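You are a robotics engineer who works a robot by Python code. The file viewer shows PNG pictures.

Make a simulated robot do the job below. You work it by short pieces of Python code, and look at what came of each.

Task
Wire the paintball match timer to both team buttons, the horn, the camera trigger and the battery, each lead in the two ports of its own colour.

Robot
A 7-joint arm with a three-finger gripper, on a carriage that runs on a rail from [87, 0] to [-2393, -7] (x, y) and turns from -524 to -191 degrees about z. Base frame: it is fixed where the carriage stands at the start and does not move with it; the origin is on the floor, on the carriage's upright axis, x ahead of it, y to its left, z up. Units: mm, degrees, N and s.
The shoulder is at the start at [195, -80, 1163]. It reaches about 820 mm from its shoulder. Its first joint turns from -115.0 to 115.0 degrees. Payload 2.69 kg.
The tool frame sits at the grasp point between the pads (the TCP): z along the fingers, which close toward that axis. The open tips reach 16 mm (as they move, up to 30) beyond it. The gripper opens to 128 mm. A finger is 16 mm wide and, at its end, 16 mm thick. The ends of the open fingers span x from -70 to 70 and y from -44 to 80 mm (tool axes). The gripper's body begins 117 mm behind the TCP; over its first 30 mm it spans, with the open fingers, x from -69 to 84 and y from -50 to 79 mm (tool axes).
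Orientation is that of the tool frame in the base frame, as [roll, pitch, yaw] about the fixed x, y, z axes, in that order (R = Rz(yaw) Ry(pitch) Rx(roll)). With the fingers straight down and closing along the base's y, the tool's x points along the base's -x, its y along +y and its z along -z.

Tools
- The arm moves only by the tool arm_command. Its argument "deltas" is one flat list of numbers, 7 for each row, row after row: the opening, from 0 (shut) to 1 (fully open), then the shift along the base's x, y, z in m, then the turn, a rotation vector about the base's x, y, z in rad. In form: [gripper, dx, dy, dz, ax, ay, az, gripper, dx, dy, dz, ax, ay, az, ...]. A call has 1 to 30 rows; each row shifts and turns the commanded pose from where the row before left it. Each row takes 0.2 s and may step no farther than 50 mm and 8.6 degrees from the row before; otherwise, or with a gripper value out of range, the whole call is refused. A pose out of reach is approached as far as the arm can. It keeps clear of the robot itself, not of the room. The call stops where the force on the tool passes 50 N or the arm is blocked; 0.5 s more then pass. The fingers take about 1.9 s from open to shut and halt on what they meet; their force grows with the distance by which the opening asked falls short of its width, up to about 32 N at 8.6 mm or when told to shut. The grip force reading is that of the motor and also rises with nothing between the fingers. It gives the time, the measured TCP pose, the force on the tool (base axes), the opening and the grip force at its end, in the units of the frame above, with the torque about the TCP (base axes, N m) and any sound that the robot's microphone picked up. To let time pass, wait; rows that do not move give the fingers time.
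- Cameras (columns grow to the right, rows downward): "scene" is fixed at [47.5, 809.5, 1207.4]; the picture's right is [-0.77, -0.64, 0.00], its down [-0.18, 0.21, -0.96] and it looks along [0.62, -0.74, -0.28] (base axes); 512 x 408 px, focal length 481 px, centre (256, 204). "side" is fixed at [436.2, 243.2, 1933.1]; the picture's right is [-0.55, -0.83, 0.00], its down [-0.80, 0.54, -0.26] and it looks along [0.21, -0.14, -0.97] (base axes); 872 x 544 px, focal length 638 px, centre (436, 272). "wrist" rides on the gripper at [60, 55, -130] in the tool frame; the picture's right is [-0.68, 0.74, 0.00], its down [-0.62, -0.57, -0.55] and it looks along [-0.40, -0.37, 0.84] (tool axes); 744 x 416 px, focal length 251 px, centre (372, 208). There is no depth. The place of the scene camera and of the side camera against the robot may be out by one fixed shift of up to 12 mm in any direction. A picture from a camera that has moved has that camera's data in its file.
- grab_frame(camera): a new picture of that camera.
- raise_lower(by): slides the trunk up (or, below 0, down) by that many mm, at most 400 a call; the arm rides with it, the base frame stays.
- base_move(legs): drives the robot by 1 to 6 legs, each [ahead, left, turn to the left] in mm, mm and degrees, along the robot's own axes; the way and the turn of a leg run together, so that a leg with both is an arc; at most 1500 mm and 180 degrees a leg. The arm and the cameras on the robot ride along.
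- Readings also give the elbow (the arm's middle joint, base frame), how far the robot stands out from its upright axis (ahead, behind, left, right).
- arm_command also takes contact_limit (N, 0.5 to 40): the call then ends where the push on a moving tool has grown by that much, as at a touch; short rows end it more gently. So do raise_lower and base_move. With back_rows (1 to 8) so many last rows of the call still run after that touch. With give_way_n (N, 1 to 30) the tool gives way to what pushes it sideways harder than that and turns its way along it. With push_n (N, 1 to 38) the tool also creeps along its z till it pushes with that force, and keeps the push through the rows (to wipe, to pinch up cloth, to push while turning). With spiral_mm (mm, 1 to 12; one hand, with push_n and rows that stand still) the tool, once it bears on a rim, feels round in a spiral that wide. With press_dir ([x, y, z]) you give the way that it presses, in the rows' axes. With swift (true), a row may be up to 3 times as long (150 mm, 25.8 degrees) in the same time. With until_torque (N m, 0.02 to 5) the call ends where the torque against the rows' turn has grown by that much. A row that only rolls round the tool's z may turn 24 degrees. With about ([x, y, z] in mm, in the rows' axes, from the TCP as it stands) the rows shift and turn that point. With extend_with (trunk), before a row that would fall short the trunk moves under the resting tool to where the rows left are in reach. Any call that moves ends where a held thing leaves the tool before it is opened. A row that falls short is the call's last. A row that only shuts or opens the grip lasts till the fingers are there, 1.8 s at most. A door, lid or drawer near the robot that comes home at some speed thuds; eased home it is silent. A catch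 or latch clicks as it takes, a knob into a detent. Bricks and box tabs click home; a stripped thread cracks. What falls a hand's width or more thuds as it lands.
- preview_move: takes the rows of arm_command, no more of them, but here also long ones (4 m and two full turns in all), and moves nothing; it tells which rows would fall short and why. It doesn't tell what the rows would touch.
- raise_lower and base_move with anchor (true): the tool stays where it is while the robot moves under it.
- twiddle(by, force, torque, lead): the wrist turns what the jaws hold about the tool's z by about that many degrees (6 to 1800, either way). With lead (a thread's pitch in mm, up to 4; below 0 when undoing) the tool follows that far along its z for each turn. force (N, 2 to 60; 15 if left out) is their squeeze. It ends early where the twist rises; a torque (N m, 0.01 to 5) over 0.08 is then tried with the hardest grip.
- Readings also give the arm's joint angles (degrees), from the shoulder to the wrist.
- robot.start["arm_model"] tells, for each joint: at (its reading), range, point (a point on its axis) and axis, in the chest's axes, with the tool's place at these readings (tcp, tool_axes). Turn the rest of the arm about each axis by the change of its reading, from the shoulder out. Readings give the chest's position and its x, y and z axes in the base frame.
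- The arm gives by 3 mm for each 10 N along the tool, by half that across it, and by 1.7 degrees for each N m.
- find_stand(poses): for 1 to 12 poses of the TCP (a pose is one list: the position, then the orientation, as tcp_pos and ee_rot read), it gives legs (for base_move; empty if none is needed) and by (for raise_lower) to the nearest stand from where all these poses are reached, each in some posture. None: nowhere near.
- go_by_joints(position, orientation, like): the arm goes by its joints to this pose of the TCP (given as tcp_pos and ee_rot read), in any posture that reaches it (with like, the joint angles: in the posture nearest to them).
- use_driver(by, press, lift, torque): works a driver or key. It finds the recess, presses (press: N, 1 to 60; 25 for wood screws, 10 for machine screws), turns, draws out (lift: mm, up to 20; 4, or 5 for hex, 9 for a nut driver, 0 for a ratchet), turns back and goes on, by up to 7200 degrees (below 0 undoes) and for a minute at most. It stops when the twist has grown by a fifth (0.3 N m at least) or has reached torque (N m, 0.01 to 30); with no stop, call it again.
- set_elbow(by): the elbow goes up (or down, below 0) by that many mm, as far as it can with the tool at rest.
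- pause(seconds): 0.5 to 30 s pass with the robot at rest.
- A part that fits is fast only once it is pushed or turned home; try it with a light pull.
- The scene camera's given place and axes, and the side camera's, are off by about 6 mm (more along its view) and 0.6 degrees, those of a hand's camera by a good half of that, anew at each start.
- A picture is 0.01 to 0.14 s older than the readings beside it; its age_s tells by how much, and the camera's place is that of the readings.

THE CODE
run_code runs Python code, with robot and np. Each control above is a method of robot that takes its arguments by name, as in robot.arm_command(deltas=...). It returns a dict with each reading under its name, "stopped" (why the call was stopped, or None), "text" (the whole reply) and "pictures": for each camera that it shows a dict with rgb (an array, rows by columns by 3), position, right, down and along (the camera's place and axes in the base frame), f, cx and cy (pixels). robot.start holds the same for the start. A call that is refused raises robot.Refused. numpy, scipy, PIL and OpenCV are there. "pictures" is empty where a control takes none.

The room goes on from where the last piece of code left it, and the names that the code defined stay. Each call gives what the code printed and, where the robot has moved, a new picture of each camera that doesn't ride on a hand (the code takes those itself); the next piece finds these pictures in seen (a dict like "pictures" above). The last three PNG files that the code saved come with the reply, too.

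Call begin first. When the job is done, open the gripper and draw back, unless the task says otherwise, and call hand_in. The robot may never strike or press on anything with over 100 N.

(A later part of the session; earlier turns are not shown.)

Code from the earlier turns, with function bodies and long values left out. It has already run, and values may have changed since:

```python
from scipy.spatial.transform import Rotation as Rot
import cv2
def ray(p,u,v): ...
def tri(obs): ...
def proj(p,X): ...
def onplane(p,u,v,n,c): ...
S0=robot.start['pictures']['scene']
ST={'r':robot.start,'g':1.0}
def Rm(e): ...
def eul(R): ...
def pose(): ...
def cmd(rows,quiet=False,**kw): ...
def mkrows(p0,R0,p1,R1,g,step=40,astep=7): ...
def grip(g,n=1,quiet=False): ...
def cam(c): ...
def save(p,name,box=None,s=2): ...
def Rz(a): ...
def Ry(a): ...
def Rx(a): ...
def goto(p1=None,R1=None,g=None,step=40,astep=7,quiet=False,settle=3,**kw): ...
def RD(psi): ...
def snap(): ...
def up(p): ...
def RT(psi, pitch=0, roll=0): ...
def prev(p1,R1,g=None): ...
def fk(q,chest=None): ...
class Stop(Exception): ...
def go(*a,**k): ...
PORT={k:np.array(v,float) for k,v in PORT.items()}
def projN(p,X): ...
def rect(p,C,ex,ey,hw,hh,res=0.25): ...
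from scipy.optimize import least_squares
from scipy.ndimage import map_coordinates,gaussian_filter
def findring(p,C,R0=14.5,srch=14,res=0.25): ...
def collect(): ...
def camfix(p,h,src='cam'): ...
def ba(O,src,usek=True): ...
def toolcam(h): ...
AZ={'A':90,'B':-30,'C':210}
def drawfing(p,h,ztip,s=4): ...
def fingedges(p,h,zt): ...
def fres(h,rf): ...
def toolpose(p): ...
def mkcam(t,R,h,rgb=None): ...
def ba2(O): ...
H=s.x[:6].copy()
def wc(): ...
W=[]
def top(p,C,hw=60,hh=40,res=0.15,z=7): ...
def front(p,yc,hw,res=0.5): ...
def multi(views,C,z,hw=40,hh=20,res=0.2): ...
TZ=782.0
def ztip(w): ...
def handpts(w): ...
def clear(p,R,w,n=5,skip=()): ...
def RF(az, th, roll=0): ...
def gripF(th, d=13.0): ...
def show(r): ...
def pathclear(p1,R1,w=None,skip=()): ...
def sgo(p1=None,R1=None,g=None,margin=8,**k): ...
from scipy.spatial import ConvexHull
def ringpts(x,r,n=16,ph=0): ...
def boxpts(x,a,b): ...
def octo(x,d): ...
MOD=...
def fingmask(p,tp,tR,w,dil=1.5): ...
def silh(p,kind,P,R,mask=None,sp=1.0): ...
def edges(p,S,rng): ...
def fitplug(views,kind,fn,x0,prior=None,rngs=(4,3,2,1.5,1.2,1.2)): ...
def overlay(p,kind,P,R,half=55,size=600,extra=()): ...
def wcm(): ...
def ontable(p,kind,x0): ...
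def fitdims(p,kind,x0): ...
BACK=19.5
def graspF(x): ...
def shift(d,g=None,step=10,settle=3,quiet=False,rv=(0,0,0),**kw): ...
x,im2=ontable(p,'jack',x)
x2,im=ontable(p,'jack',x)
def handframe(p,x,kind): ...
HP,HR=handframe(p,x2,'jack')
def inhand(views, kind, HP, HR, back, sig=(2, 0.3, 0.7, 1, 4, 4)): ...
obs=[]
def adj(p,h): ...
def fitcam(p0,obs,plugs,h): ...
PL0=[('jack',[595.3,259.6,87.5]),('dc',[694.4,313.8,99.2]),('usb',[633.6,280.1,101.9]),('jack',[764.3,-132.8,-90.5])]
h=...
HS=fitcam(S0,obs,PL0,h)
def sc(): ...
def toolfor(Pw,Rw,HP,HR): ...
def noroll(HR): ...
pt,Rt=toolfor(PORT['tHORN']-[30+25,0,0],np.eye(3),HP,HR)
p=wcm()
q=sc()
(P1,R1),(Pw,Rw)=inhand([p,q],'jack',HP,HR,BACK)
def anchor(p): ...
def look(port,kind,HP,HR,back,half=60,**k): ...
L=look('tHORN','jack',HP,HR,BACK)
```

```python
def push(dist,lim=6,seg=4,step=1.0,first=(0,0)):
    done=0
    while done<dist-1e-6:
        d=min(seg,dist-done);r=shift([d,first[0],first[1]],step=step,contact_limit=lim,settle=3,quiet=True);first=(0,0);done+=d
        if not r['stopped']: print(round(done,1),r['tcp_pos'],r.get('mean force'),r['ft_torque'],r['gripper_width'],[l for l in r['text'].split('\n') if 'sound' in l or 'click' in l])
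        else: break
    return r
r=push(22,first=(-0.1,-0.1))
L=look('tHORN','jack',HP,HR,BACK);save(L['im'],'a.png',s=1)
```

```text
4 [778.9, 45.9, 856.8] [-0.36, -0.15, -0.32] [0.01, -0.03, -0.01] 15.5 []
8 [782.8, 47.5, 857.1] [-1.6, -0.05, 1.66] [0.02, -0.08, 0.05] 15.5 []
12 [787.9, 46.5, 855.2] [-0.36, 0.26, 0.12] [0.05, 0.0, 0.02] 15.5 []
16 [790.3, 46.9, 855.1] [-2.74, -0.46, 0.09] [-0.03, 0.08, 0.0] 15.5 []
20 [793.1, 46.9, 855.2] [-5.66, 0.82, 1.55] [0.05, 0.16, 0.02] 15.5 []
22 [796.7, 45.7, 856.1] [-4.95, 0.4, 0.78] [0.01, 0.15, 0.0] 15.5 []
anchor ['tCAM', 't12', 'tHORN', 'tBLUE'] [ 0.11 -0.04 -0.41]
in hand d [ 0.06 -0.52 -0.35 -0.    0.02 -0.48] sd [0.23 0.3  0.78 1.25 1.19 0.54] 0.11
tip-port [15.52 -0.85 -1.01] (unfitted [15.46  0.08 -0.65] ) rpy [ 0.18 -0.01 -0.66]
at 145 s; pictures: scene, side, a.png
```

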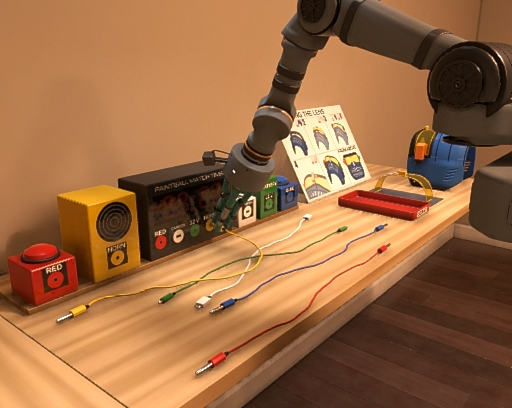

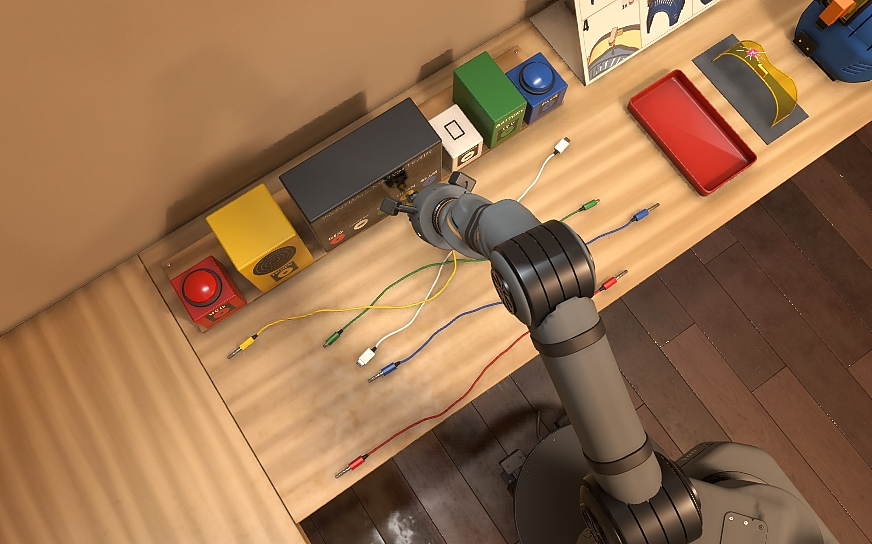

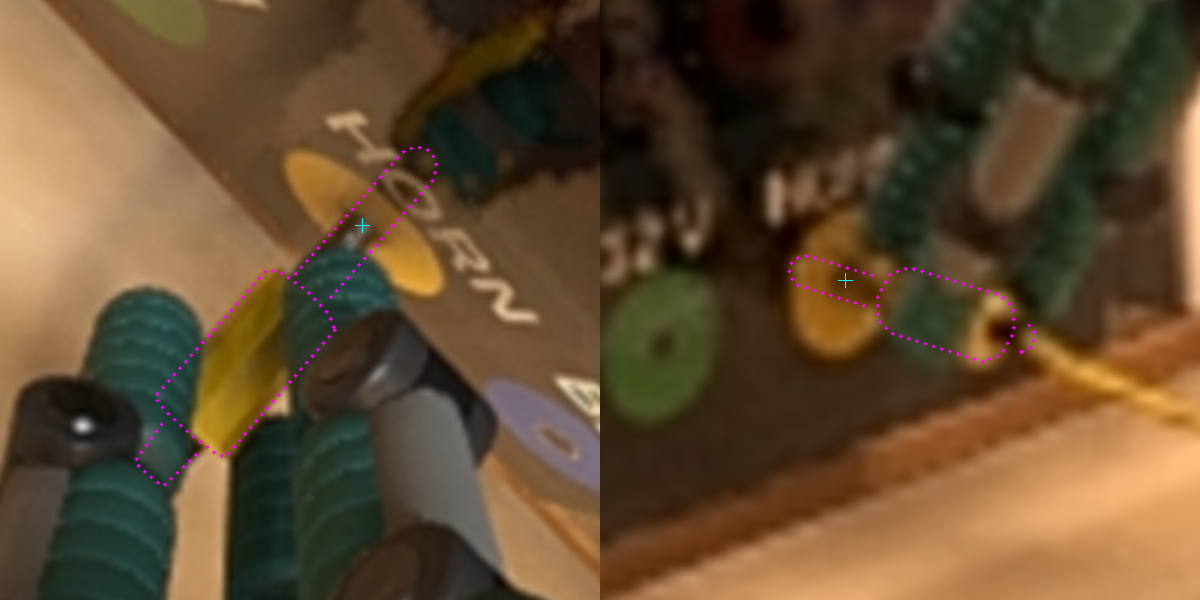

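```python
r=push(2.5)
shift([-1,0,0],settle=2)
L=look('tHORN','jack',HP,HR,BACK)
grip(0.19,3)
def seatpose(Pfront,th=62,u=-17.0,hgt=-1.5,d=12.5,roll=0):
    R=RF(0,th,roll);Rr=(d+16)/np.sqrt(3)-0.7;w=2*(Rr-8)
    return np.array(Pfront)+Rx(roll)@[u,0,hgt]-R@np.array([0,-Rr/2,ztip(w)]),R
Pf=np.array([L['P'][0],*PORT['tHORN'][1:]])
ps,Rs=seatpose(Pf);print(ps,clear(ps,Rs,24),clear(ps+[836.6-Pf[0],0,0],Rs,15.5))
print(prev(ps,Rs))
p=wcm();save(overlay(p,'jack',Pf,np.eye(3)),'a.png',s=1)
```

```text
2.5 [797.5, 46.3, 855.6] [-6.09, 0.89, 0.11] [0.04, 0.21, 0.0] 15.5 []
t 149.2 pos [797.5, 46.3, 855.6] rot [149.0, -0.3, 91.1] F [-3.92, 1.42, -0.55] T [0.0, 0.15, 0.03] w 15.5 gf 31.8 q [-39.0, 47.1, 59.4, 95.3, -40.7, -8.3, 126.8] stop None
anchor ['tCAM', 't12', 'tHORN', 'tBLUE', 'pCAM'] [-0.07  0.11  0.32]
in hand d [-0.24 -0.28  0.48  0.03 -0.3  -0.34] sd [0.26 0.3  0.81 1.25 1.48 0.64] 0.13
tip-port [16.51 -0.5   0.1 ] (unfitted [16.75  0.08 -0.64] ) rpy [ 0.28 -0.17 -0.39]
t 152.0 pos [797.4, 46.3, 855.8] rot [149.1, -0.1, 91.0] F [0.1, 0.38, -0.05] T [-0.02, 0.01, 0.02] w 24.3 gf 0.0 q [-39.0, 47.1, 59.3, 95.4, -40.6, -8.3, 126.8] stop None
[785.67  47.08 849.32] [(np.float64(12.9), 'fA', 'timer'), (np.float64(26.9), 'fB', 'timer'), (np.float64(26.9), 'fC', 'timer'), (np.float64(34.7), 'fB', 'board'), (np.float64(34.7), 'fC', 'board')] [(np.float64(2.2), 'fA', 'timer'), (np.float64(13.2), 'fB', 'timer'), (np.float64(13.2), 'fC', 'timer'), (np.float64(28.2), 'fB', 'board'), (np.float64(28.2), 'fC', 'board')]
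every row is in reach
at 152 s; pictures: scene, side, a.png
```

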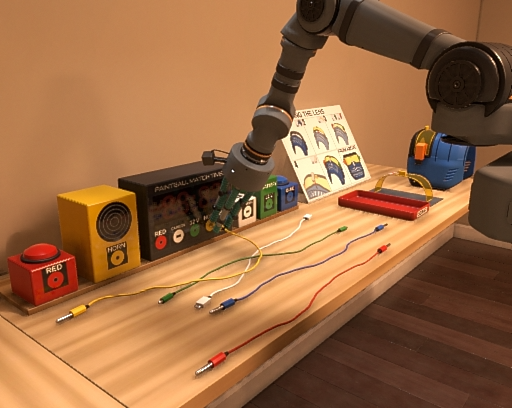

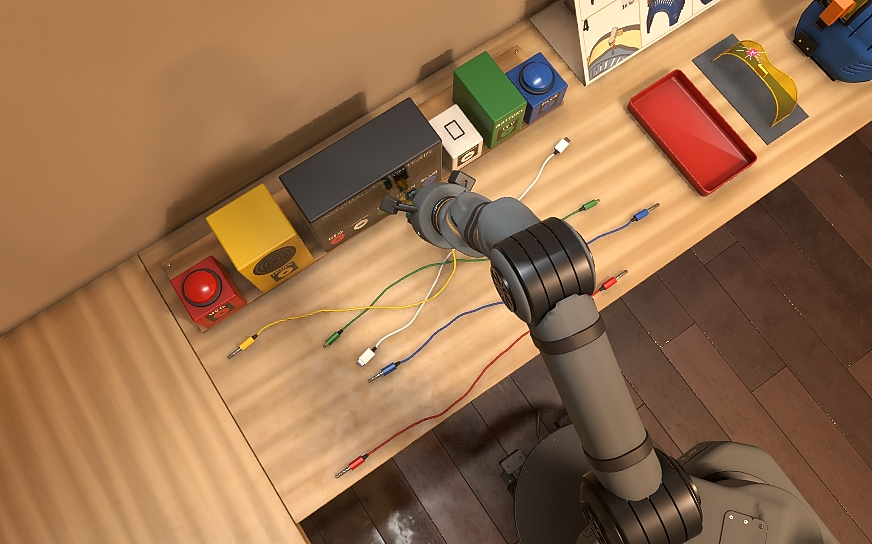

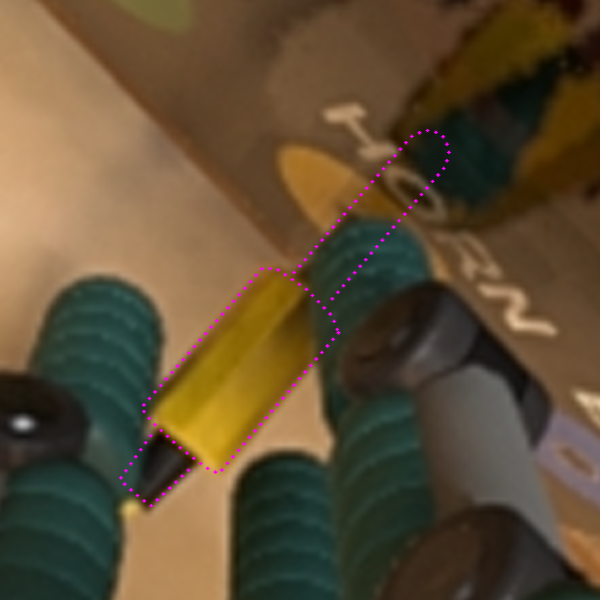

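```python
shift([-8,0,20],step=5)
sgo(ps+[-4,0,22],Rs,astep=3,step=10)
def inport(port,kind,gap,half=60,rngs=(4,3,2,1.5,1.2)):
    p=anchor(wcm());C=PORT[port]
    fn=lambda x:(C+[-x[0],0,0]+Rz(x[2])@Ry(x[1])@[0,0,0.],Rz(x[2])@Ry(x[1])@Rx(x[3]))
    MODsave=MOD[kind]['parts'];MOD[kind]['parts']=[MODsave[0],MODsave[2]]
    try: x,sd,md=fitplug([p],kind,fn,[gap,0,0,0],prior=lambda x:np.r_[x[1:3]*0.5,x[3]*0.1],rngs=rngs);im=overlay(p,kind,*fn(x),half,extra=[C])
    finally: MOD[kind]['parts']=MODsave
    print('gap,pitch,yaw,roll',x,'sd',sd,round(md,2));return p,x,im
p,x,im=inport('tHORN','jack',13.5)
ps,Rs=seatpose(PORT['tHORN']-[x[0],0,0]);print(ps-p['tp'])
save(im,'a.png',s=1)
```

```text
t 153.7 pos [792.2, 46.5, 876.3] rot [148.8, 0.2, 91.0] F [-0.09, -0.23, -0.15] T [0.0, 0.02, 0.0] w 24.3 gf 0.0 q [-39.2, 47.4, 55.5, 98.6, -40.6, -7.8, 126.4] stop None
Traceback (most recent call last):
  File "code30", line 3, in <module>
    sgo(ps+[-4,0,22],Rs,astep=3,step=10)
    ~~~^^^^^^^^^^^^^^^^^^^^^^^^^^^^^^^^^
  File "code20", line 13, in sgo
    if c[0]<margin: raise Stop('clearance %s'%(c,))
                    ^^^^^^^^^^^^^^^^^^^^^^^^^^^^^^^
Stop: clearance (np.float64(5.7), 'fA', 'timer')
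at 154 s; pictures: scene, side
```

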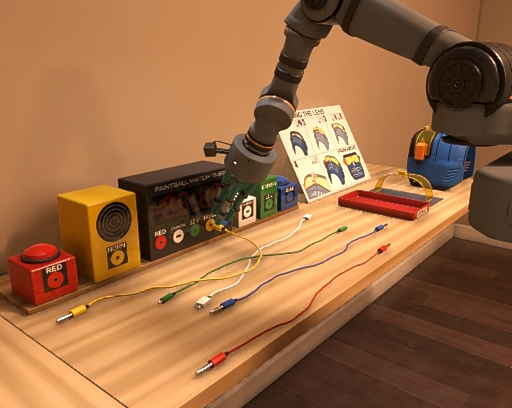

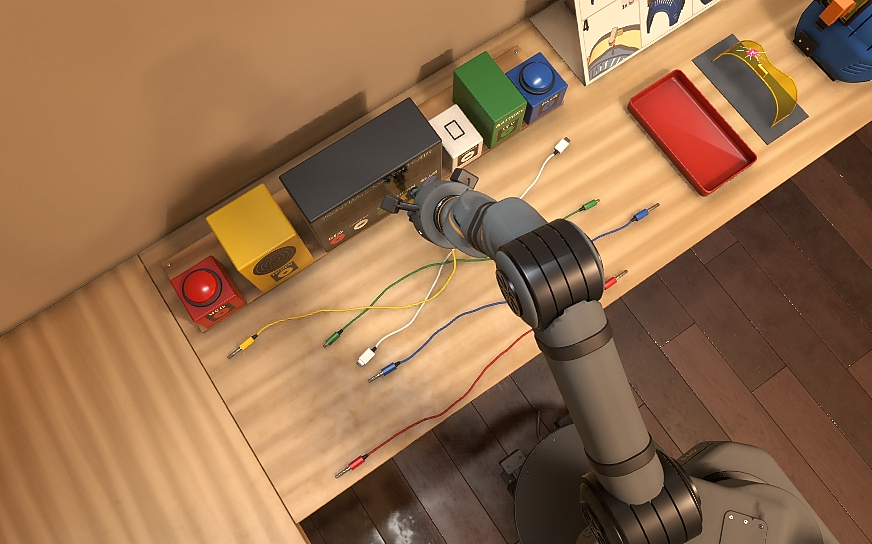

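```python
shift([-12,0,0],step=5)
sgo(ps+[-8,0,22],Rs,astep=3,step=10)
def inport(port,kind,gap,half=60,rngs=(4,3,2,1.5,1.2)):
    p=anchor(wcm());C=PORT[port]
    fn=lambda x:(C+[-x[0],0,0],Rz(x[2])@Ry(x[1])@Rx(x[3]))
    MODsave=MOD[kind]['parts'];MOD[kind]['parts']=[MODsave[0],MODsave[2]]
    try: x,sd,md=fitplug([p],kind,fn,[gap,0,0,0],prior=lambda x:np.r_[x[1:3]*0.5,x[3]*0.1],rngs=rngs);im=overlay(p,kind,*fn(x),half,extra=[C])
    finally: MOD[kind]['parts']=MODsave
    print('gap,pitch,yaw,roll',x,'sd',sd,round(md,2));return p,x,im
p,x,im=inport('tHORN','jack',13.5)
ps,Rs=seatpose(PORT['tHORN']-[x[0],0,0]);print(ps-p['tp'])
save(im,'a.png',s=1)
```

```text
t 155.0 pos [779.0, 45.3, 876.5] rot [148.8, 0.2, 91.0] F [0.03, 0.08, 0.09] T [-0.01, -0.04, 0.0] w 24.3 gf 0.0 q [-42.8, 52.2, 54.9, 100.2, -39.2, -9.2, 124.5] stop None
t 157.9 pos [776.9, 47.4, 869.5] rot [117.8, -0.2, 90.3] F [-0.26, 0.19, -0.04] T [-0.02, 0.0, -0.03] w 24.3 gf 0.0 q [-80.6, 97.3, 76.4, 88.7, -5.5, -56.1, 110.9] stop None
anchor ['t12'] [ 0.54 -0.13  0.53]
gap,pitch,yaw,roll [13.18  0.34  1.37 -2.46] sd [0.23 1.17 0.63 5.13] 0.2
[  7.55  -0.39 -21.31]
at 158 s; pictures: scene, side, a.png
```

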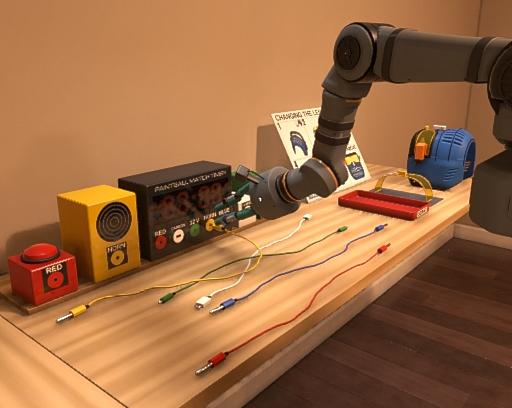

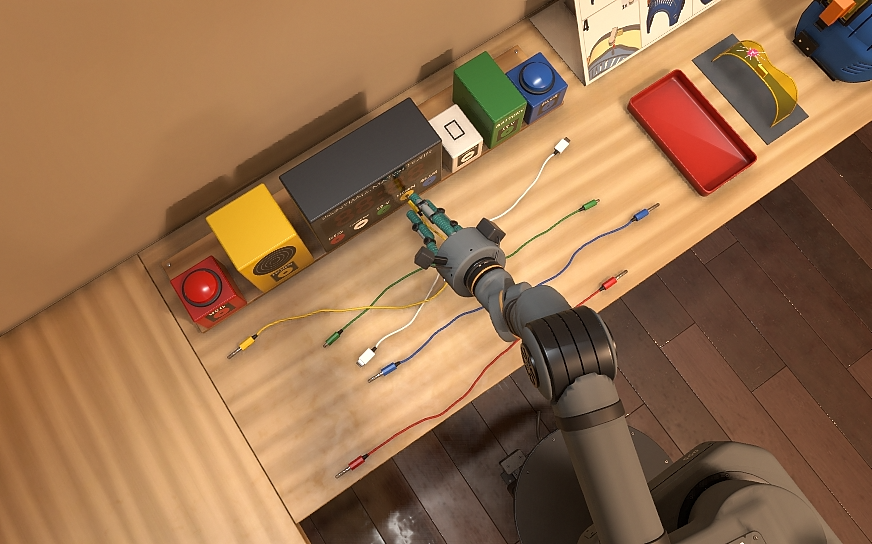

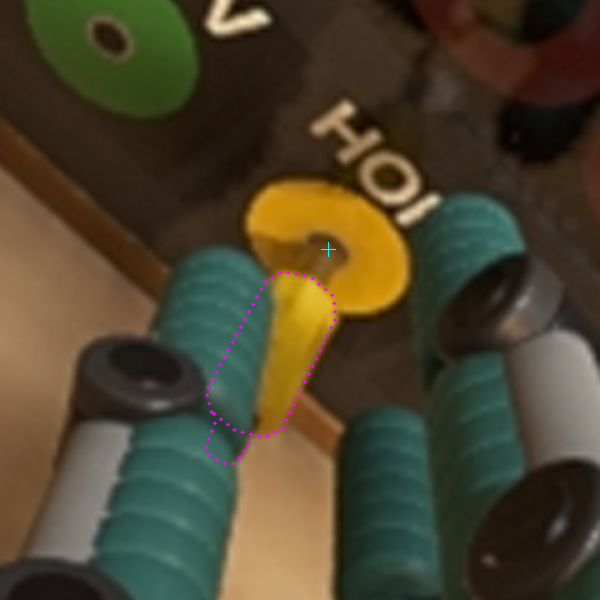

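```python
shift(ps-p['tp']+[0,0,8],step=4,contact_limit=3)
p,x,im=inport('tHORN','jack',13.3);ps,Rs=seatpose(PORT['tHORN']-[x[0],0,0]);print(ps-p['tp'])
shift(ps-p['tp'],step=3,contact_limit=3)
p,x,im=inport('tHORN','jack',13.3);ps,Rs=seatpose(PORT['tHORN']-[x[0],0,0]);print(ps-p['tp'])
r=cmd([[0.15,0,0,0,0,0,0],[0.11,0,0,0,0,0,0],[0,0,0,0,0,0,0],[0,0,0,0,0,0,0]])
p,x,im2=inport('tHORN','jack',13.3)
save(np.hstack([im,im2]),'a.png',s=1)
```

```text
t 159.5 pos [785.5, 46.9, 855.3] rot [117.8, -0.3, 90.3] F [-0.27, -0.4, 0.16] T [0.06, 0.01, 0.01] w 24.3 gf 0.1 q [-78.6, 95.1, 79.1, 85.7, -5.6, -55.7, 110.9] stop None
anchor ['t12'] [ 0.64 -0.07  0.64]
gap,pitch,yaw,roll [13.47  0.09 -0.05  0.04] sd [0.19 0.9  0.44 3.52] 0.3
[-1.05  0.15 -7.31]
t 160.9 pos [783.4, 48.4, 848.9] rot [117.8, -0.3, 90.3] F [-0.58, 0.45, -0.17] T [-0.04, -0.03, 0.05] w 24.3 gf 0.1 q [-78.4, 94.8, 80.4, 85.0, -5.1, -56.4, 110.8] stop None
anchor ['tHORN'] [ 0.8  -0.01  0.86]
gap,pitch,yaw,roll [14.27  2.29 -0.43 -1.71] sd [0.27 0.99 0.48 4.7 ] 0.35
[ 0.02 -0.53 -0.28]
t 167.1 pos [783.4, 48.4, 848.6] rot [117.8, -0.2, 90.4] F [-0.18, -0.12, -0.52] T [0.01, 0.04, 0.01] w 15.3 gf 32.3 q [-78.4, 94.8, 80.4, 85.0, -5.2, -56.3, 110.8] stop None
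anchor [] [0. 0. 0.]
gap,pitch,yaw,roll [14.86 -0.52 -2.34  0.05] sd [0.31 1.4  0.75 4.25] 0.38
at 168 s; pictures: scene, side, a.png
```

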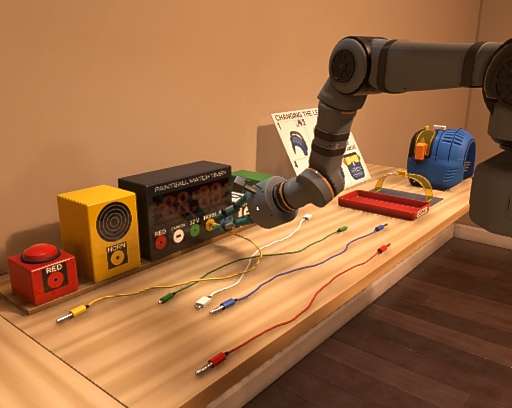

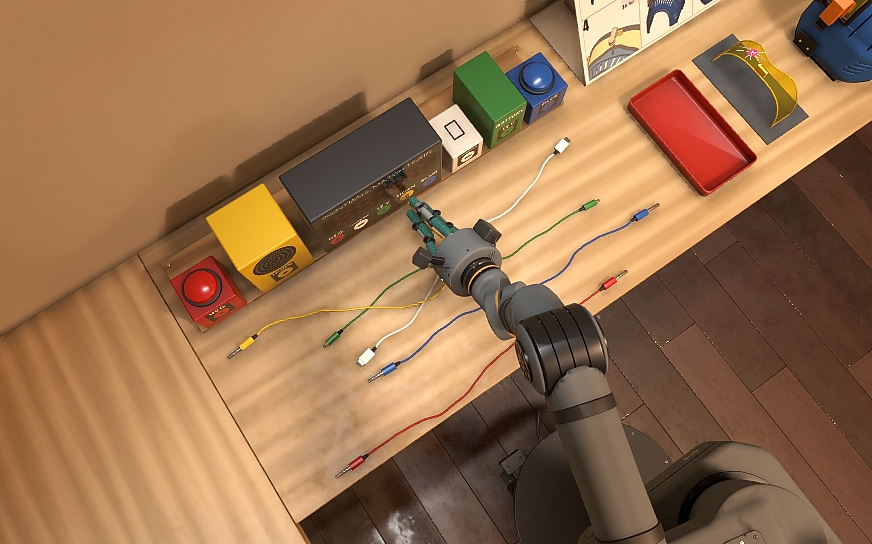

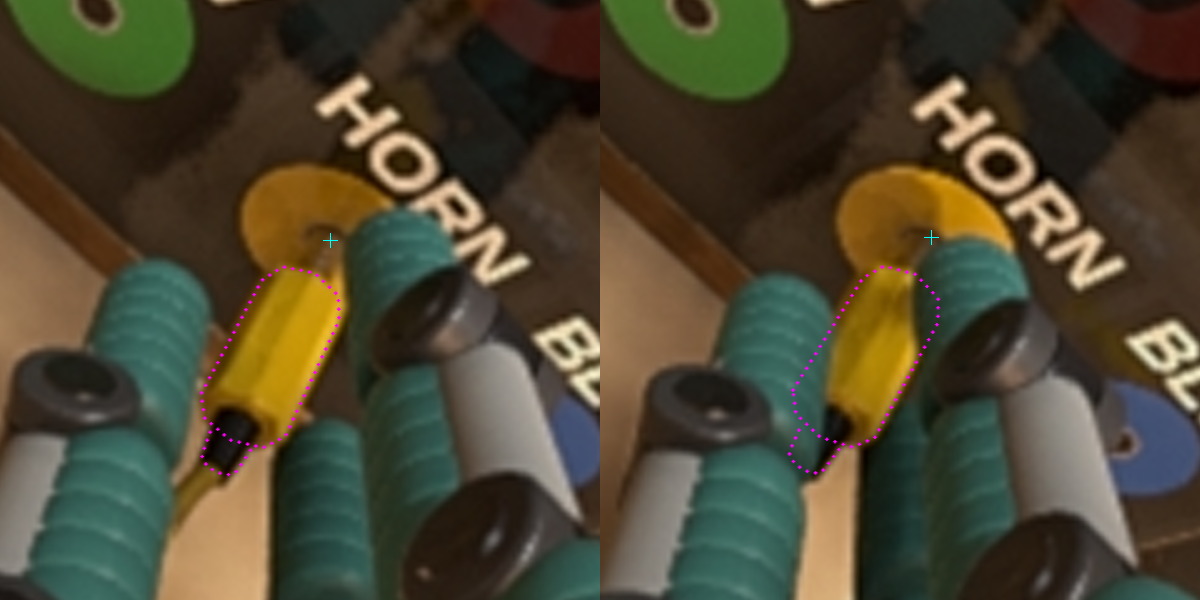

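```python
def extra(r):
    keys=('time_s','tcp_pos','ee_rot','ft_force','ft_torque','gripper_width','grip_force','joint angles','elbow','trunk travel','robot x','stands out','chest ','mean force','joints allow','stops so far')
    return [l for l in r['text'].split('\n') if not l.startswith(keys)]
def seat(dist,fmax=16,seg=2.0,lim=12):
    done=0
    while done<dist:
        r=shift([seg,0,0],step=1,contact_limit=lim,settle=3,quiet=True);done+=seg
        F=r.get('mean force',r['ft_force'])
        print(round(done,1),r['tcp_pos'],F,r['ft_torque'],r['gripper_width'],extra(r))
        if r['stopped'] or -F[0]>fmax or abs(F[1])>8 or abs(F[2])>8: break
    return r
r=seat(19)
p,x,im=inport('tHORN','jack',1);save(im,'a.png',s=1)
```

```text
2.0 [783.6, 48.5, 849.1] [-3.85, -0.76, -0.86] [0.01, 0.12, -0.05] 15.3 []
4.0 [785.0, 48.1, 848.3] [-5.83, -0.19, -2.1] [-0.02, 0.22, -0.02] 15.3 []
6.0 [785.8, 48.6, 849.0] [-8.37, -0.45, -1.45] [0.0, 0.22, -0.03] 15.3 []
8.0 [786.8, 47.4, 850.0] [-11.02, 0.09, 0.58] [0.02, 0.18, 0.03] 15.3 []
10.0 [790.0, 46.4, 849.5] [-8.6, 0.17, -0.41] [0.02, 0.12, -0.03] 15.3 []
12.0 [793.3, 47.5, 848.9] [-9.08, -1.15, 1.22] [-0.02, 0.07, -0.02] 15.3 []
14.0 [795.2, 48.1, 849.9] [-8.69, -0.77, 0.12] [0.02, 0.15, 0.05] 15.3 []
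16.0 [795.6, 46.8, 848.8] [-8.44, -0.04, 0.16] [0.02, 0.11, 0.01] 15.3 ['heard: snap']
18.0 [797.5, 47.8, 848.8] [-10.39, -0.41, 0.68] [0.0, 0.14, 0.0] 15.3 []
20.0 [797.6, 47.6, 848.6] [-14.63, -0.13, 2.54] [0.01, 0.18, 0.01] 15.3 []
anchor ['t12', 'pCAM'] [ 0.43 -0.29  0.59]
gap,pitch,yaw,roll [-0.08 -0.35 -0.65  1.96] sd [0.31 1.2  0.69 5.3 ] 0.21
at 184 s; pictures: scene, side, a.png
```

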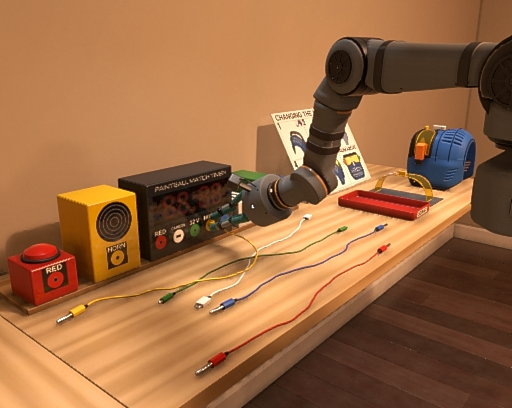

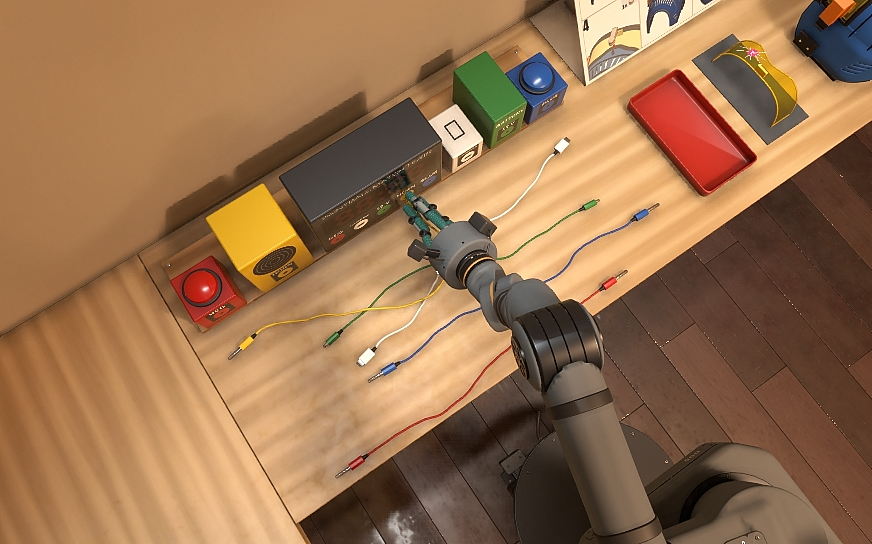

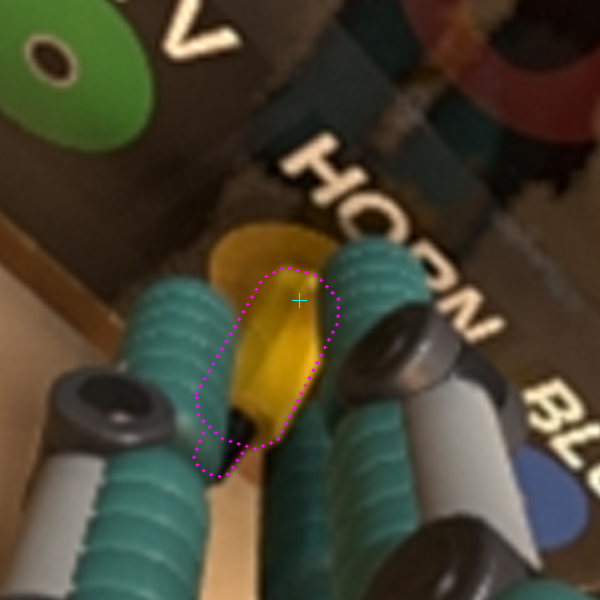

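```python
def unload():
    for i in range(10):
        F=ST['r'].get('mean force',ST['r']['ft_force'])
        if F[0]>-2.5: break
        shift([-min(2,-F[0]*0.25),0,0],step=2,quiet=True)
    print('unloaded',ST['r']['tcp_pos'],F)
unload()
r=cmd([[0.08,0,0,0,0,0,0],[0.15,-0.0008,0,0,0,0,0],[0.19,-0.001,0,0,0,0,0],[0.19,0,0,0,0,0,0]])
shift([-6,0,4],step=3)
p,x,im=inport('tHORN','jack',0.3)
shift([-20,0,35],step=8)
p,x,im2=inport('tHORN','jack',0.3)
save(np.hstack([im,im2]),'a.png',s=1)
```

```text
unloaded [797.5, 47.6, 848.5] [-0.72, -0.84, -2.85]
t 197.2 pos [795.9, 48.7, 850.2] rot [117.9, -0.2, 90.4] F [0.6, -0.3, 0.8] T [-0.03, -0.01, 0.03] w 24.9 gf 0.0 q [-76.5, 92.3, 80.7, 83.2, -5.5, -54.6, 110.8] stop None
t 198.5 pos [788.3, 48.6, 855.0] rot [117.9, -0.2, 90.3] F [-0.33, 0.02, -0.02] T [-0.01, 0.02, -0.01] w 24.9 gf 0.2 q [-77.6, 93.9, 79.5, 85.1, -5.4, -55.4, 110.9] stop None
anchor ['t12'] [ 0.51 -0.04  0.51]
gap,pitch,yaw,roll [ 0.03  2.97 -1.15 -2.  ] sd [0.26 0.97 0.52 4.53] 0.44
t 200.4 pos [768.3, 47.7, 888.2] rot [117.9, -0.2, 90.3] F [0.02, -0.15, 0.22] T [0.02, -0.02, 0.01] w 24.9 gf 0.1 q [-81.8, 98.6, 72.4, 93.1, -5.5, -56.4, 111.0] stop None
anchor ['tRED'] [0.6  0.14 0.61]
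gap,pitch,yaw,roll [0.48 0.27 2.49 0.54] sd [0.32 1.14 0.73 4.49] 0.2
at 200 s; pictures: scene, side, a.png
```

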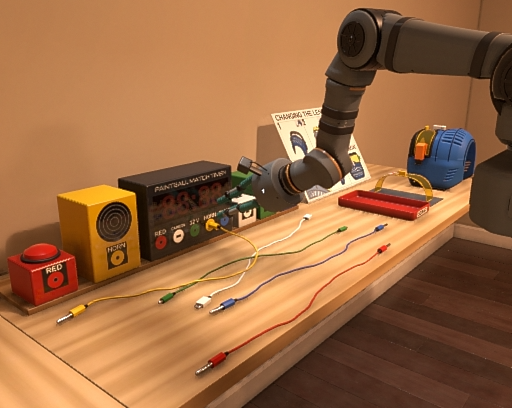

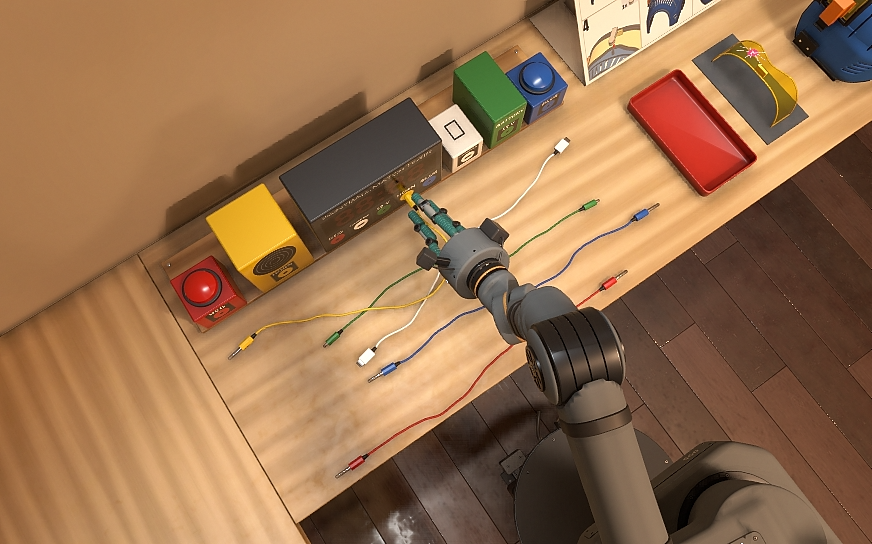

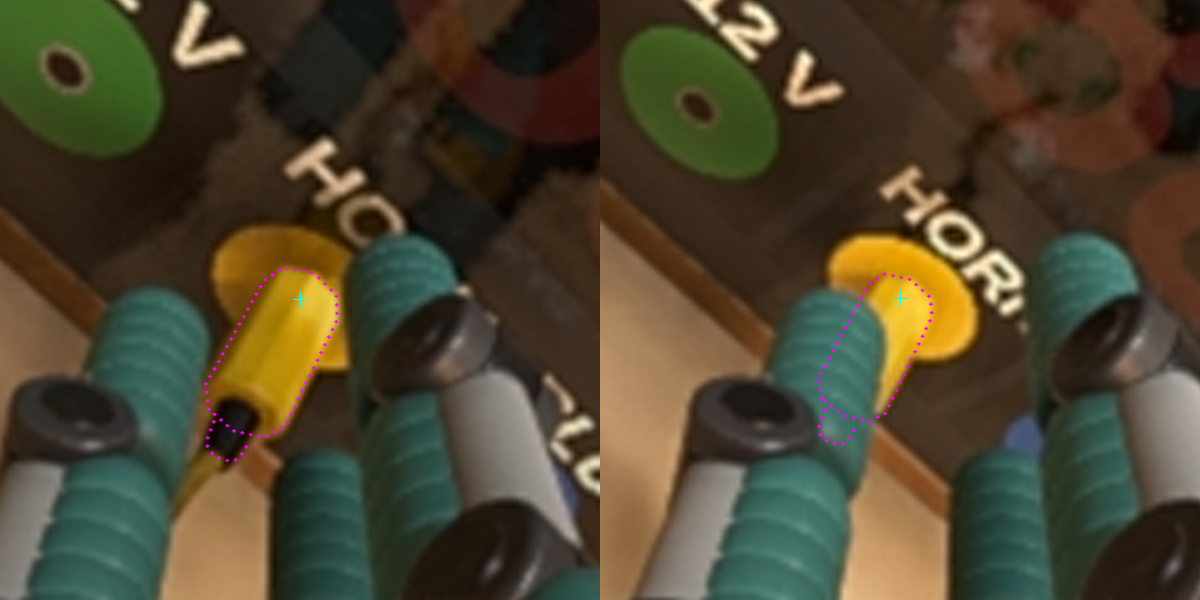

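```python
DEFF={'jack':11.3,'dc':9.7,'usb':14.7}
def graspF(x,kind,th,utip):
    R=RF(x[2],th);Rr=(DEFF[kind]+16)/np.sqrt(3);w=2*(Rr-8);t=np.radians(th)
    hz=8*np.sin(t)-2*(np.sin(t)+np.cos(t)-1)
    C=np.array([x[0],x[1],TZ+hz])+utip*Rz(x[2])[:,0]
    return C-R@np.array([0,-Rr/2,ztip(w)]),R
def gfor(gap): return 2*((gap+16)/np.sqrt(3)-8)/128
sgo([740,90,920],RF(0,45),step=20,astep=4)
sgo([710,220,900],RF(50,43),step=20,astep=4)
x=np.array([694.4,313.8,99.2]);pg,Rg=graspF(x,'dc',43,-20.0);print(pg,gfor(16.5))
sgo(pg+[0,-8,30],Rg,g=gfor(16.5),step=20,astep=4)
p=wcm();x,im=ontable(p,'dc',x);save(im,'a.png',s=1)
```

```text
t 202.1 pos [739.9, 91.0, 919.4] rot [135.0, 0.0, 90.2] F [0.08, 0.4, 0.09] T [0.01, 0.01, 0.01] w 24.9 gf 0.1 q [-79.3, 89.2, 54.4, 101.8, -12.9, -25.3, 107.3] stop None
t 205.4 pos [709.2, 221.3, 900.8] rot [137.0, 0.0, 139.7] F [0.01, 0.15, 0.03] T [0.0, -0.01, 0.03] w 24.9 gf 0.0 q [-52.9, 60.9, 52.4, 109.3, -67.6, -41.7, 127.4] stop None
[699.68 281.17 811.51] 0.16818568357285685
t 208.7 pos [700.8, 271.9, 840.9] rot [137.1, 0.3, -170.7] F [0.09, 0.33, 0.23] T [-0.03, 0.01, 0.0] w 21.6 gf 0.1 q [-24.6, 22.3, 73.3, 71.0, -107.8, -66.8, 151.7] stop None
on table [695.17 313.35  98.58] [0.11 0.13 0.47] 0.1
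at 209 s; pictures: scene, side, a.png
```

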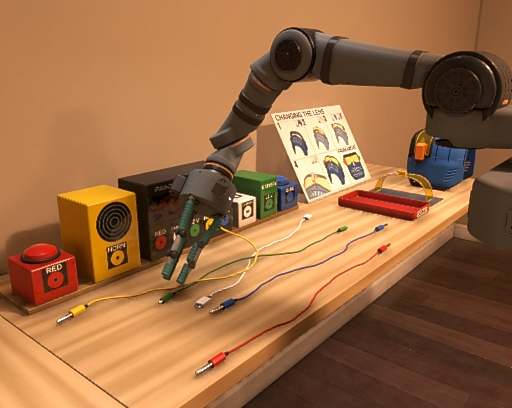

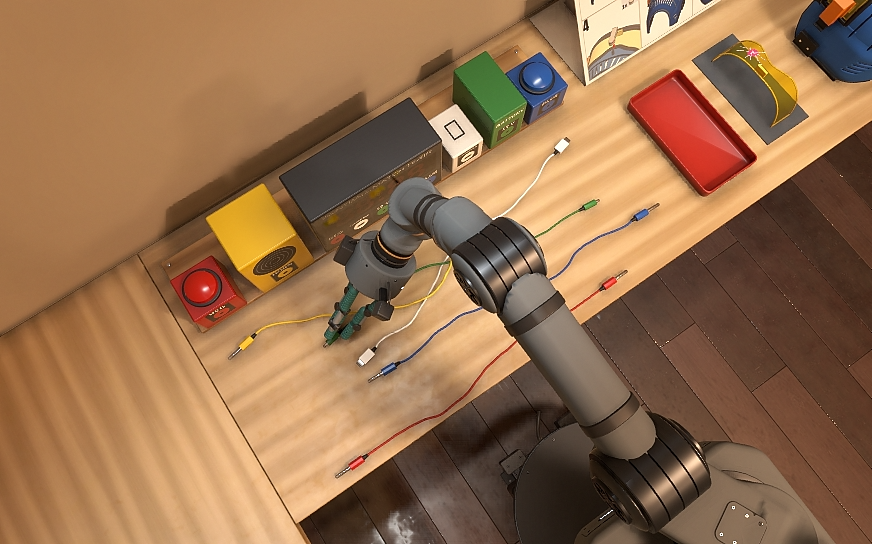

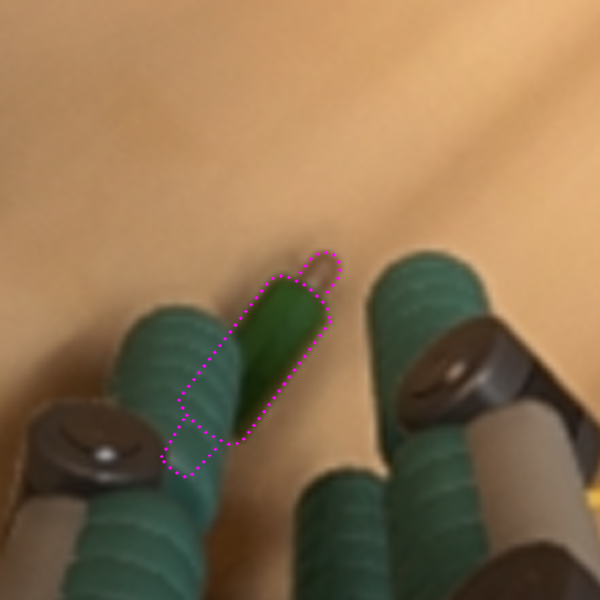

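```python
def touch(maxd=8,lim=2.0):
    r=cmd([[ST['g'],0,0,-0.0007,0,0,0]]*int(maxd/0.7),contact_limit=lim,quiet=True) if False else robot.arm_command(deltas=[float(v) for v in np.array([[ST['g'],0,0,-0.0007,0,0,0]]*int(maxd/0.7)).ravel()],contact_limit=lim)
    ST['r']=r;hit=bool(r['stopped']);grip(ST['g'],3,quiet=True);r=ST['r'];print('touch',hit,r['tcp_pos'],r.get('mean force'));return hit
def lowest(p,R,w):
    # lowest point of the rounded finger tips
    out=[]
    for a in AZ.values():
        c=p+R@np.array([(w/2+8)*np.cos(np.radians(a)),(w/2+8)*np.sin(np.radians(a)),ztip(w)-2]);ct=-R[2,2];out.append(c[2]-6*np.sqrt(max(0,1-ct**2))-2)
    return min(out)
def ontable_t(kind,x):
    # tips rest on the table: take the height from that
    p=wcm();dz=TZ-lowest(p['tp'],p['tR'],p['w']);print('dz',round(dz,2))
    p['tp']=p['tp']+[0,0,dz];p['position']=p['position']+[0,0,dz]
    x,im=ontable(p,kind,x);return p,x,im
def approach(kind,x,th,utip):
    p=wcm();x,im=ontable(p,kind,x);pg,Rg=graspF(x,kind,th,utip)
    shift(pg+[0,0,14]-p['tp'],rv=Rot.from_matrix(Rg@p['tR'].T).as_rotvec(),step=5,contact_limit=4,quiet=True)
    p=wcm();x,im=ontable(p,kind,x);pg,Rg=graspF(x,kind,th,utip)
    r=shift(pg+[0,0,6]-p['tp'],step=3,contact_limit=3,quiet=True)
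    if r['stopped']: raise Stop('early touch')
    touch(9)
    p,x,im=ontable_t(kind,x);pg,Rg=graspF(x,kind,th,utip);e=pg-p['tp'];print('err (plug axes)',Rz(x[2]).T@e,'yaw',eul(Rg@p['tR'].T))
    return p,x,im,e
p,x,im,e=approach('dc',x,43,-20.0);save(im,'a.png',s=1)
```

```text
on table [695.18 313.33  98.51] [0.11 0.13 0.47] 0.1
on table [694.88 313.38  97.23] [0.12 0.12 0.63] 0.1
touch True [698.6, 280.8, 812.1] [-0.08, -0.15, -0.21]
dz 0.9
on table [695.76 316.88  96.31] [0.21 0.24 0.82] 0.2
err (plug axes) [ 2.82 -0.33 -2.04] yaw [-0.08  0.12 -2.07]
at 215 s; pictures: scene, side, a.png
```

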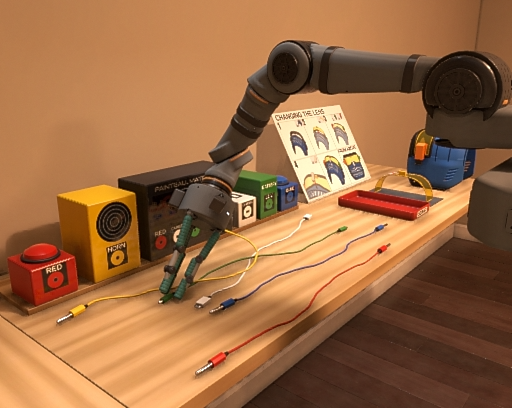

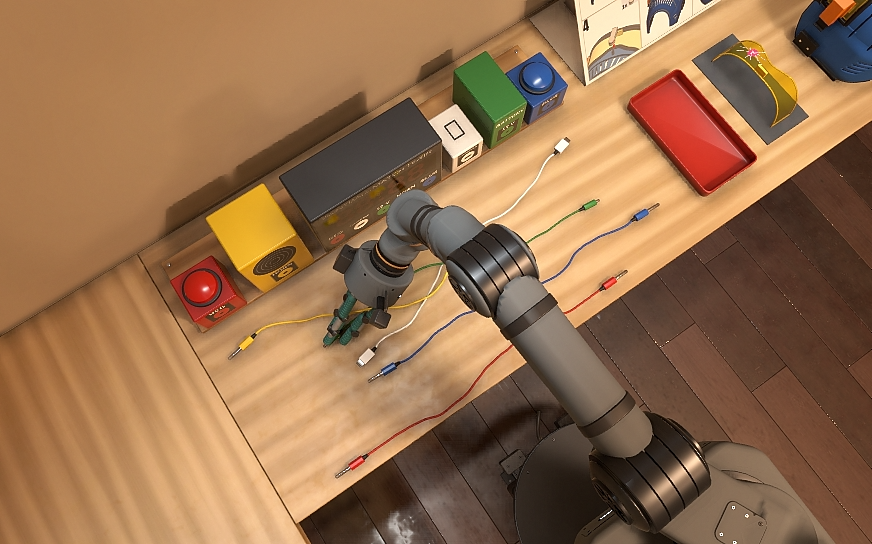

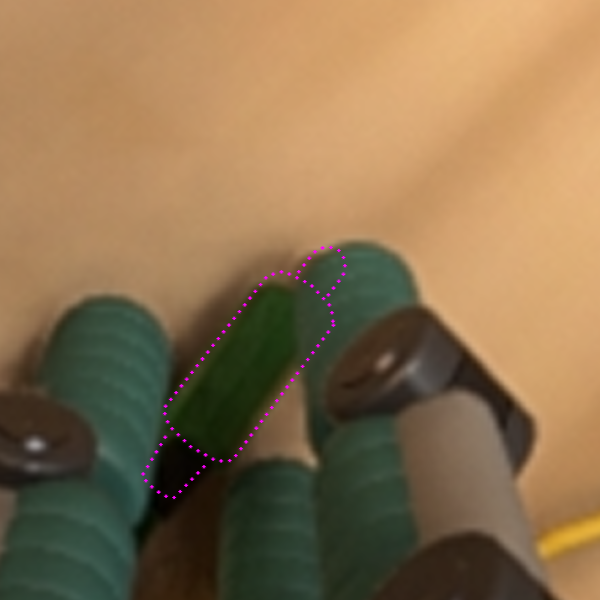

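```python
def feat(rgb):
    l=np.log(rgb.astype(np.float32)+14);return np.stack([l.mean(2)*32,(l[...,0]-l[...,1])*60,(l[...,1]-l[...,2])*35],-1)
def edges(p,S,rng):
    if 'ft' not in p: p['ft']=feat(p['rgb'])
    ts=np.arange(-rng-1,rng+1.01,0.1);Q=np.array([s[1] for s in S]);N=np.array([s[2] for s in S]);T=np.c_[-N[:,1],N[:,0]]
    pr=0
    for o in(-0.7,0,0.7):
        U=Q[:,None]+ts[None,:,None]*N[:,None]+o*T[:,None]-0.5
        pr=pr+np.stack([map_coordinates(p['ft'][...,c],[U[...,1],U[...,0]],order=1) for c in range(3)],-1)/3
    g=np.linalg.norm(gaussian_filter(pr,(0,4,0),order=(0,1,0),mode='nearest')*10,axis=2)
    gw=(g*np.exp(-(ts/(1.2*rng))**2))[:,10:-10];j=gw.argmax(1)+10
    for _ in range(8):
        ii=np.arange(len(j));j=np.clip(j+(g[ii,j+1]>g[ii,j]).astype(int)-(g[ii,j-1]>g[ii,j]).astype(int),1,len(ts)-2)
    st=g[np.arange(len(j)),j]
    return Q+ts[j][:,None]*N,np.clip((st-2.5)/10,0,1)
_ov=overlay
def overlay(p,kind,P,R,half=55,size=600,extra=()):
    q=dict(p);q['rgb']=(255*(p['rgb']/255.)**0.6).astype(np.uint8);return _ov(q,kind,P,R,half,size,extra)
def ontable(p,kind,x0,rngs=(4,3,2,1.5,1.2,1.2),half=45):
    fn=lambda x:(np.array([x[0],x[1],TZ+MOD[kind]['h']/2]),Rz(x[2]))
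    x,sd,md=fitplug([p],kind,fn,x0,rngs=rngs);print('on table',x,sd,round(md,2));return x,overlay(p,kind,*fn(x),half)
x0=np.array([695,313.4,98.3])
x,im=ontable(p,'dc',x0,rngs=(2,1.5,1.2,1.2))
save(np.hstack([overlay(p,'dc',np.array([x0[0],x0[1],TZ+5.5]),Rz(x0[2]),45),im]),'a.png',s=1)
pg,Rg=graspF(x,'dc',43,-20);print(Rz(x[2]).T@(pg-p['tp']),p['tp'])
```

```text
on table [696.04 316.47  97.49] [0.18 0.17 0.59] 0.51
[ 2.36 -1.3  -2.04] [699.38 281.19 813.55]
at 215 s; pictures: a.png
```

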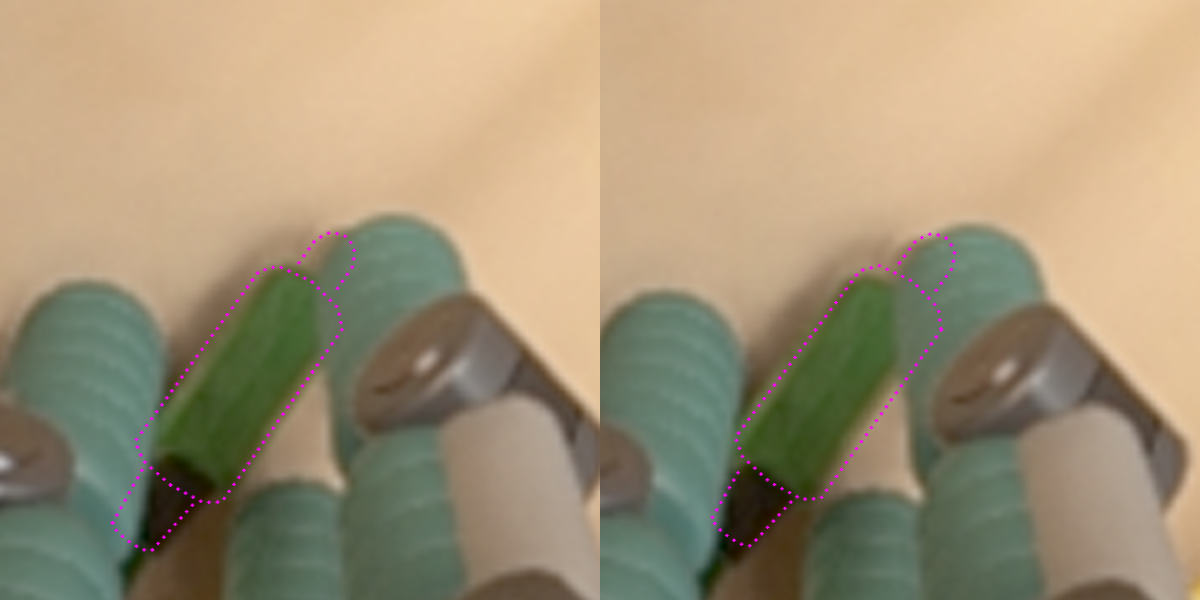

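```python
def silh(p,kind,P,R,mask=None,sp=1.0):
    hulls=[]
    for X in MOD[kind]['parts']:
        uv=projN(p,X@R.T+P)[0];v=ConvexHull(uv).vertices;hulls.append((X[v],uv[v]))
    S=[]
    for i,(X,uv) in enumerate(hulls):
        acc=0
        for j in range(len(X)):
            a,b=uv[j],uv[(j+1)%len(X)];L=np.linalg.norm(b-a)
            if L<1e-6: continue
            n=np.array([b[1]-a[1],a[0]-b[0]])/L
            while acc<L:
                f=acc/L;q=a+(b-a)*f;acc+=sp
                if any(cv2.pointPolygonTest(h[1].astype(np.float32),(float(q[0]),float(q[1])),True)>(-1.0 if i else -0.3) for k,h in enumerate(hulls) if k!=i):continue
                if not(3<q[0]<p['rgb'].shape[1]-3 and 3<q[1]<p['rgb'].shape[0]-3):continue
                if mask is not None and mask[int(q[1]),int(q[0])]:continue
                S.append((X[j]*(1-f)+X[(j+1)%len(X)]*f,q,n,i))
            acc-=L
    return S
np.set_printoptions(precision=3)
print('dc',fitdims(W[2],'dc',[694.5,313.3,99]))
print('dc',fitdims(p,'dc',x0))
np.set_printoptions(precision=2)
x,im=ontable(p,'dc',x0,rngs=(2,1.5,1.2,1.2))
pg,Rg=graspF(x,'dc',43,-20);print(Rz(x[2]).T@(pg-p['tp']),p['tp'])
x_,im2=ontable(W[2],'dc',x0,half=30);save(np.hstack([im,im2]),'a.png',s=1)
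```

```text
dc [694.534 313.349  99.549   0.937   0.727   1.033   1.001   0.969]
dc [695.555 314.429  96.747   0.887   1.      0.994   1.      1.354]
on table [695.95 314.33  97.69] [0.2  0.27 0.61] 0.46
[ 0.25 -1.04 -2.04] [699.38 281.19 813.55]
on table [694.47 313.05  99.7 ] [0.1  0.11 0.26] 0.41
at 215 s; pictures: a.png
```

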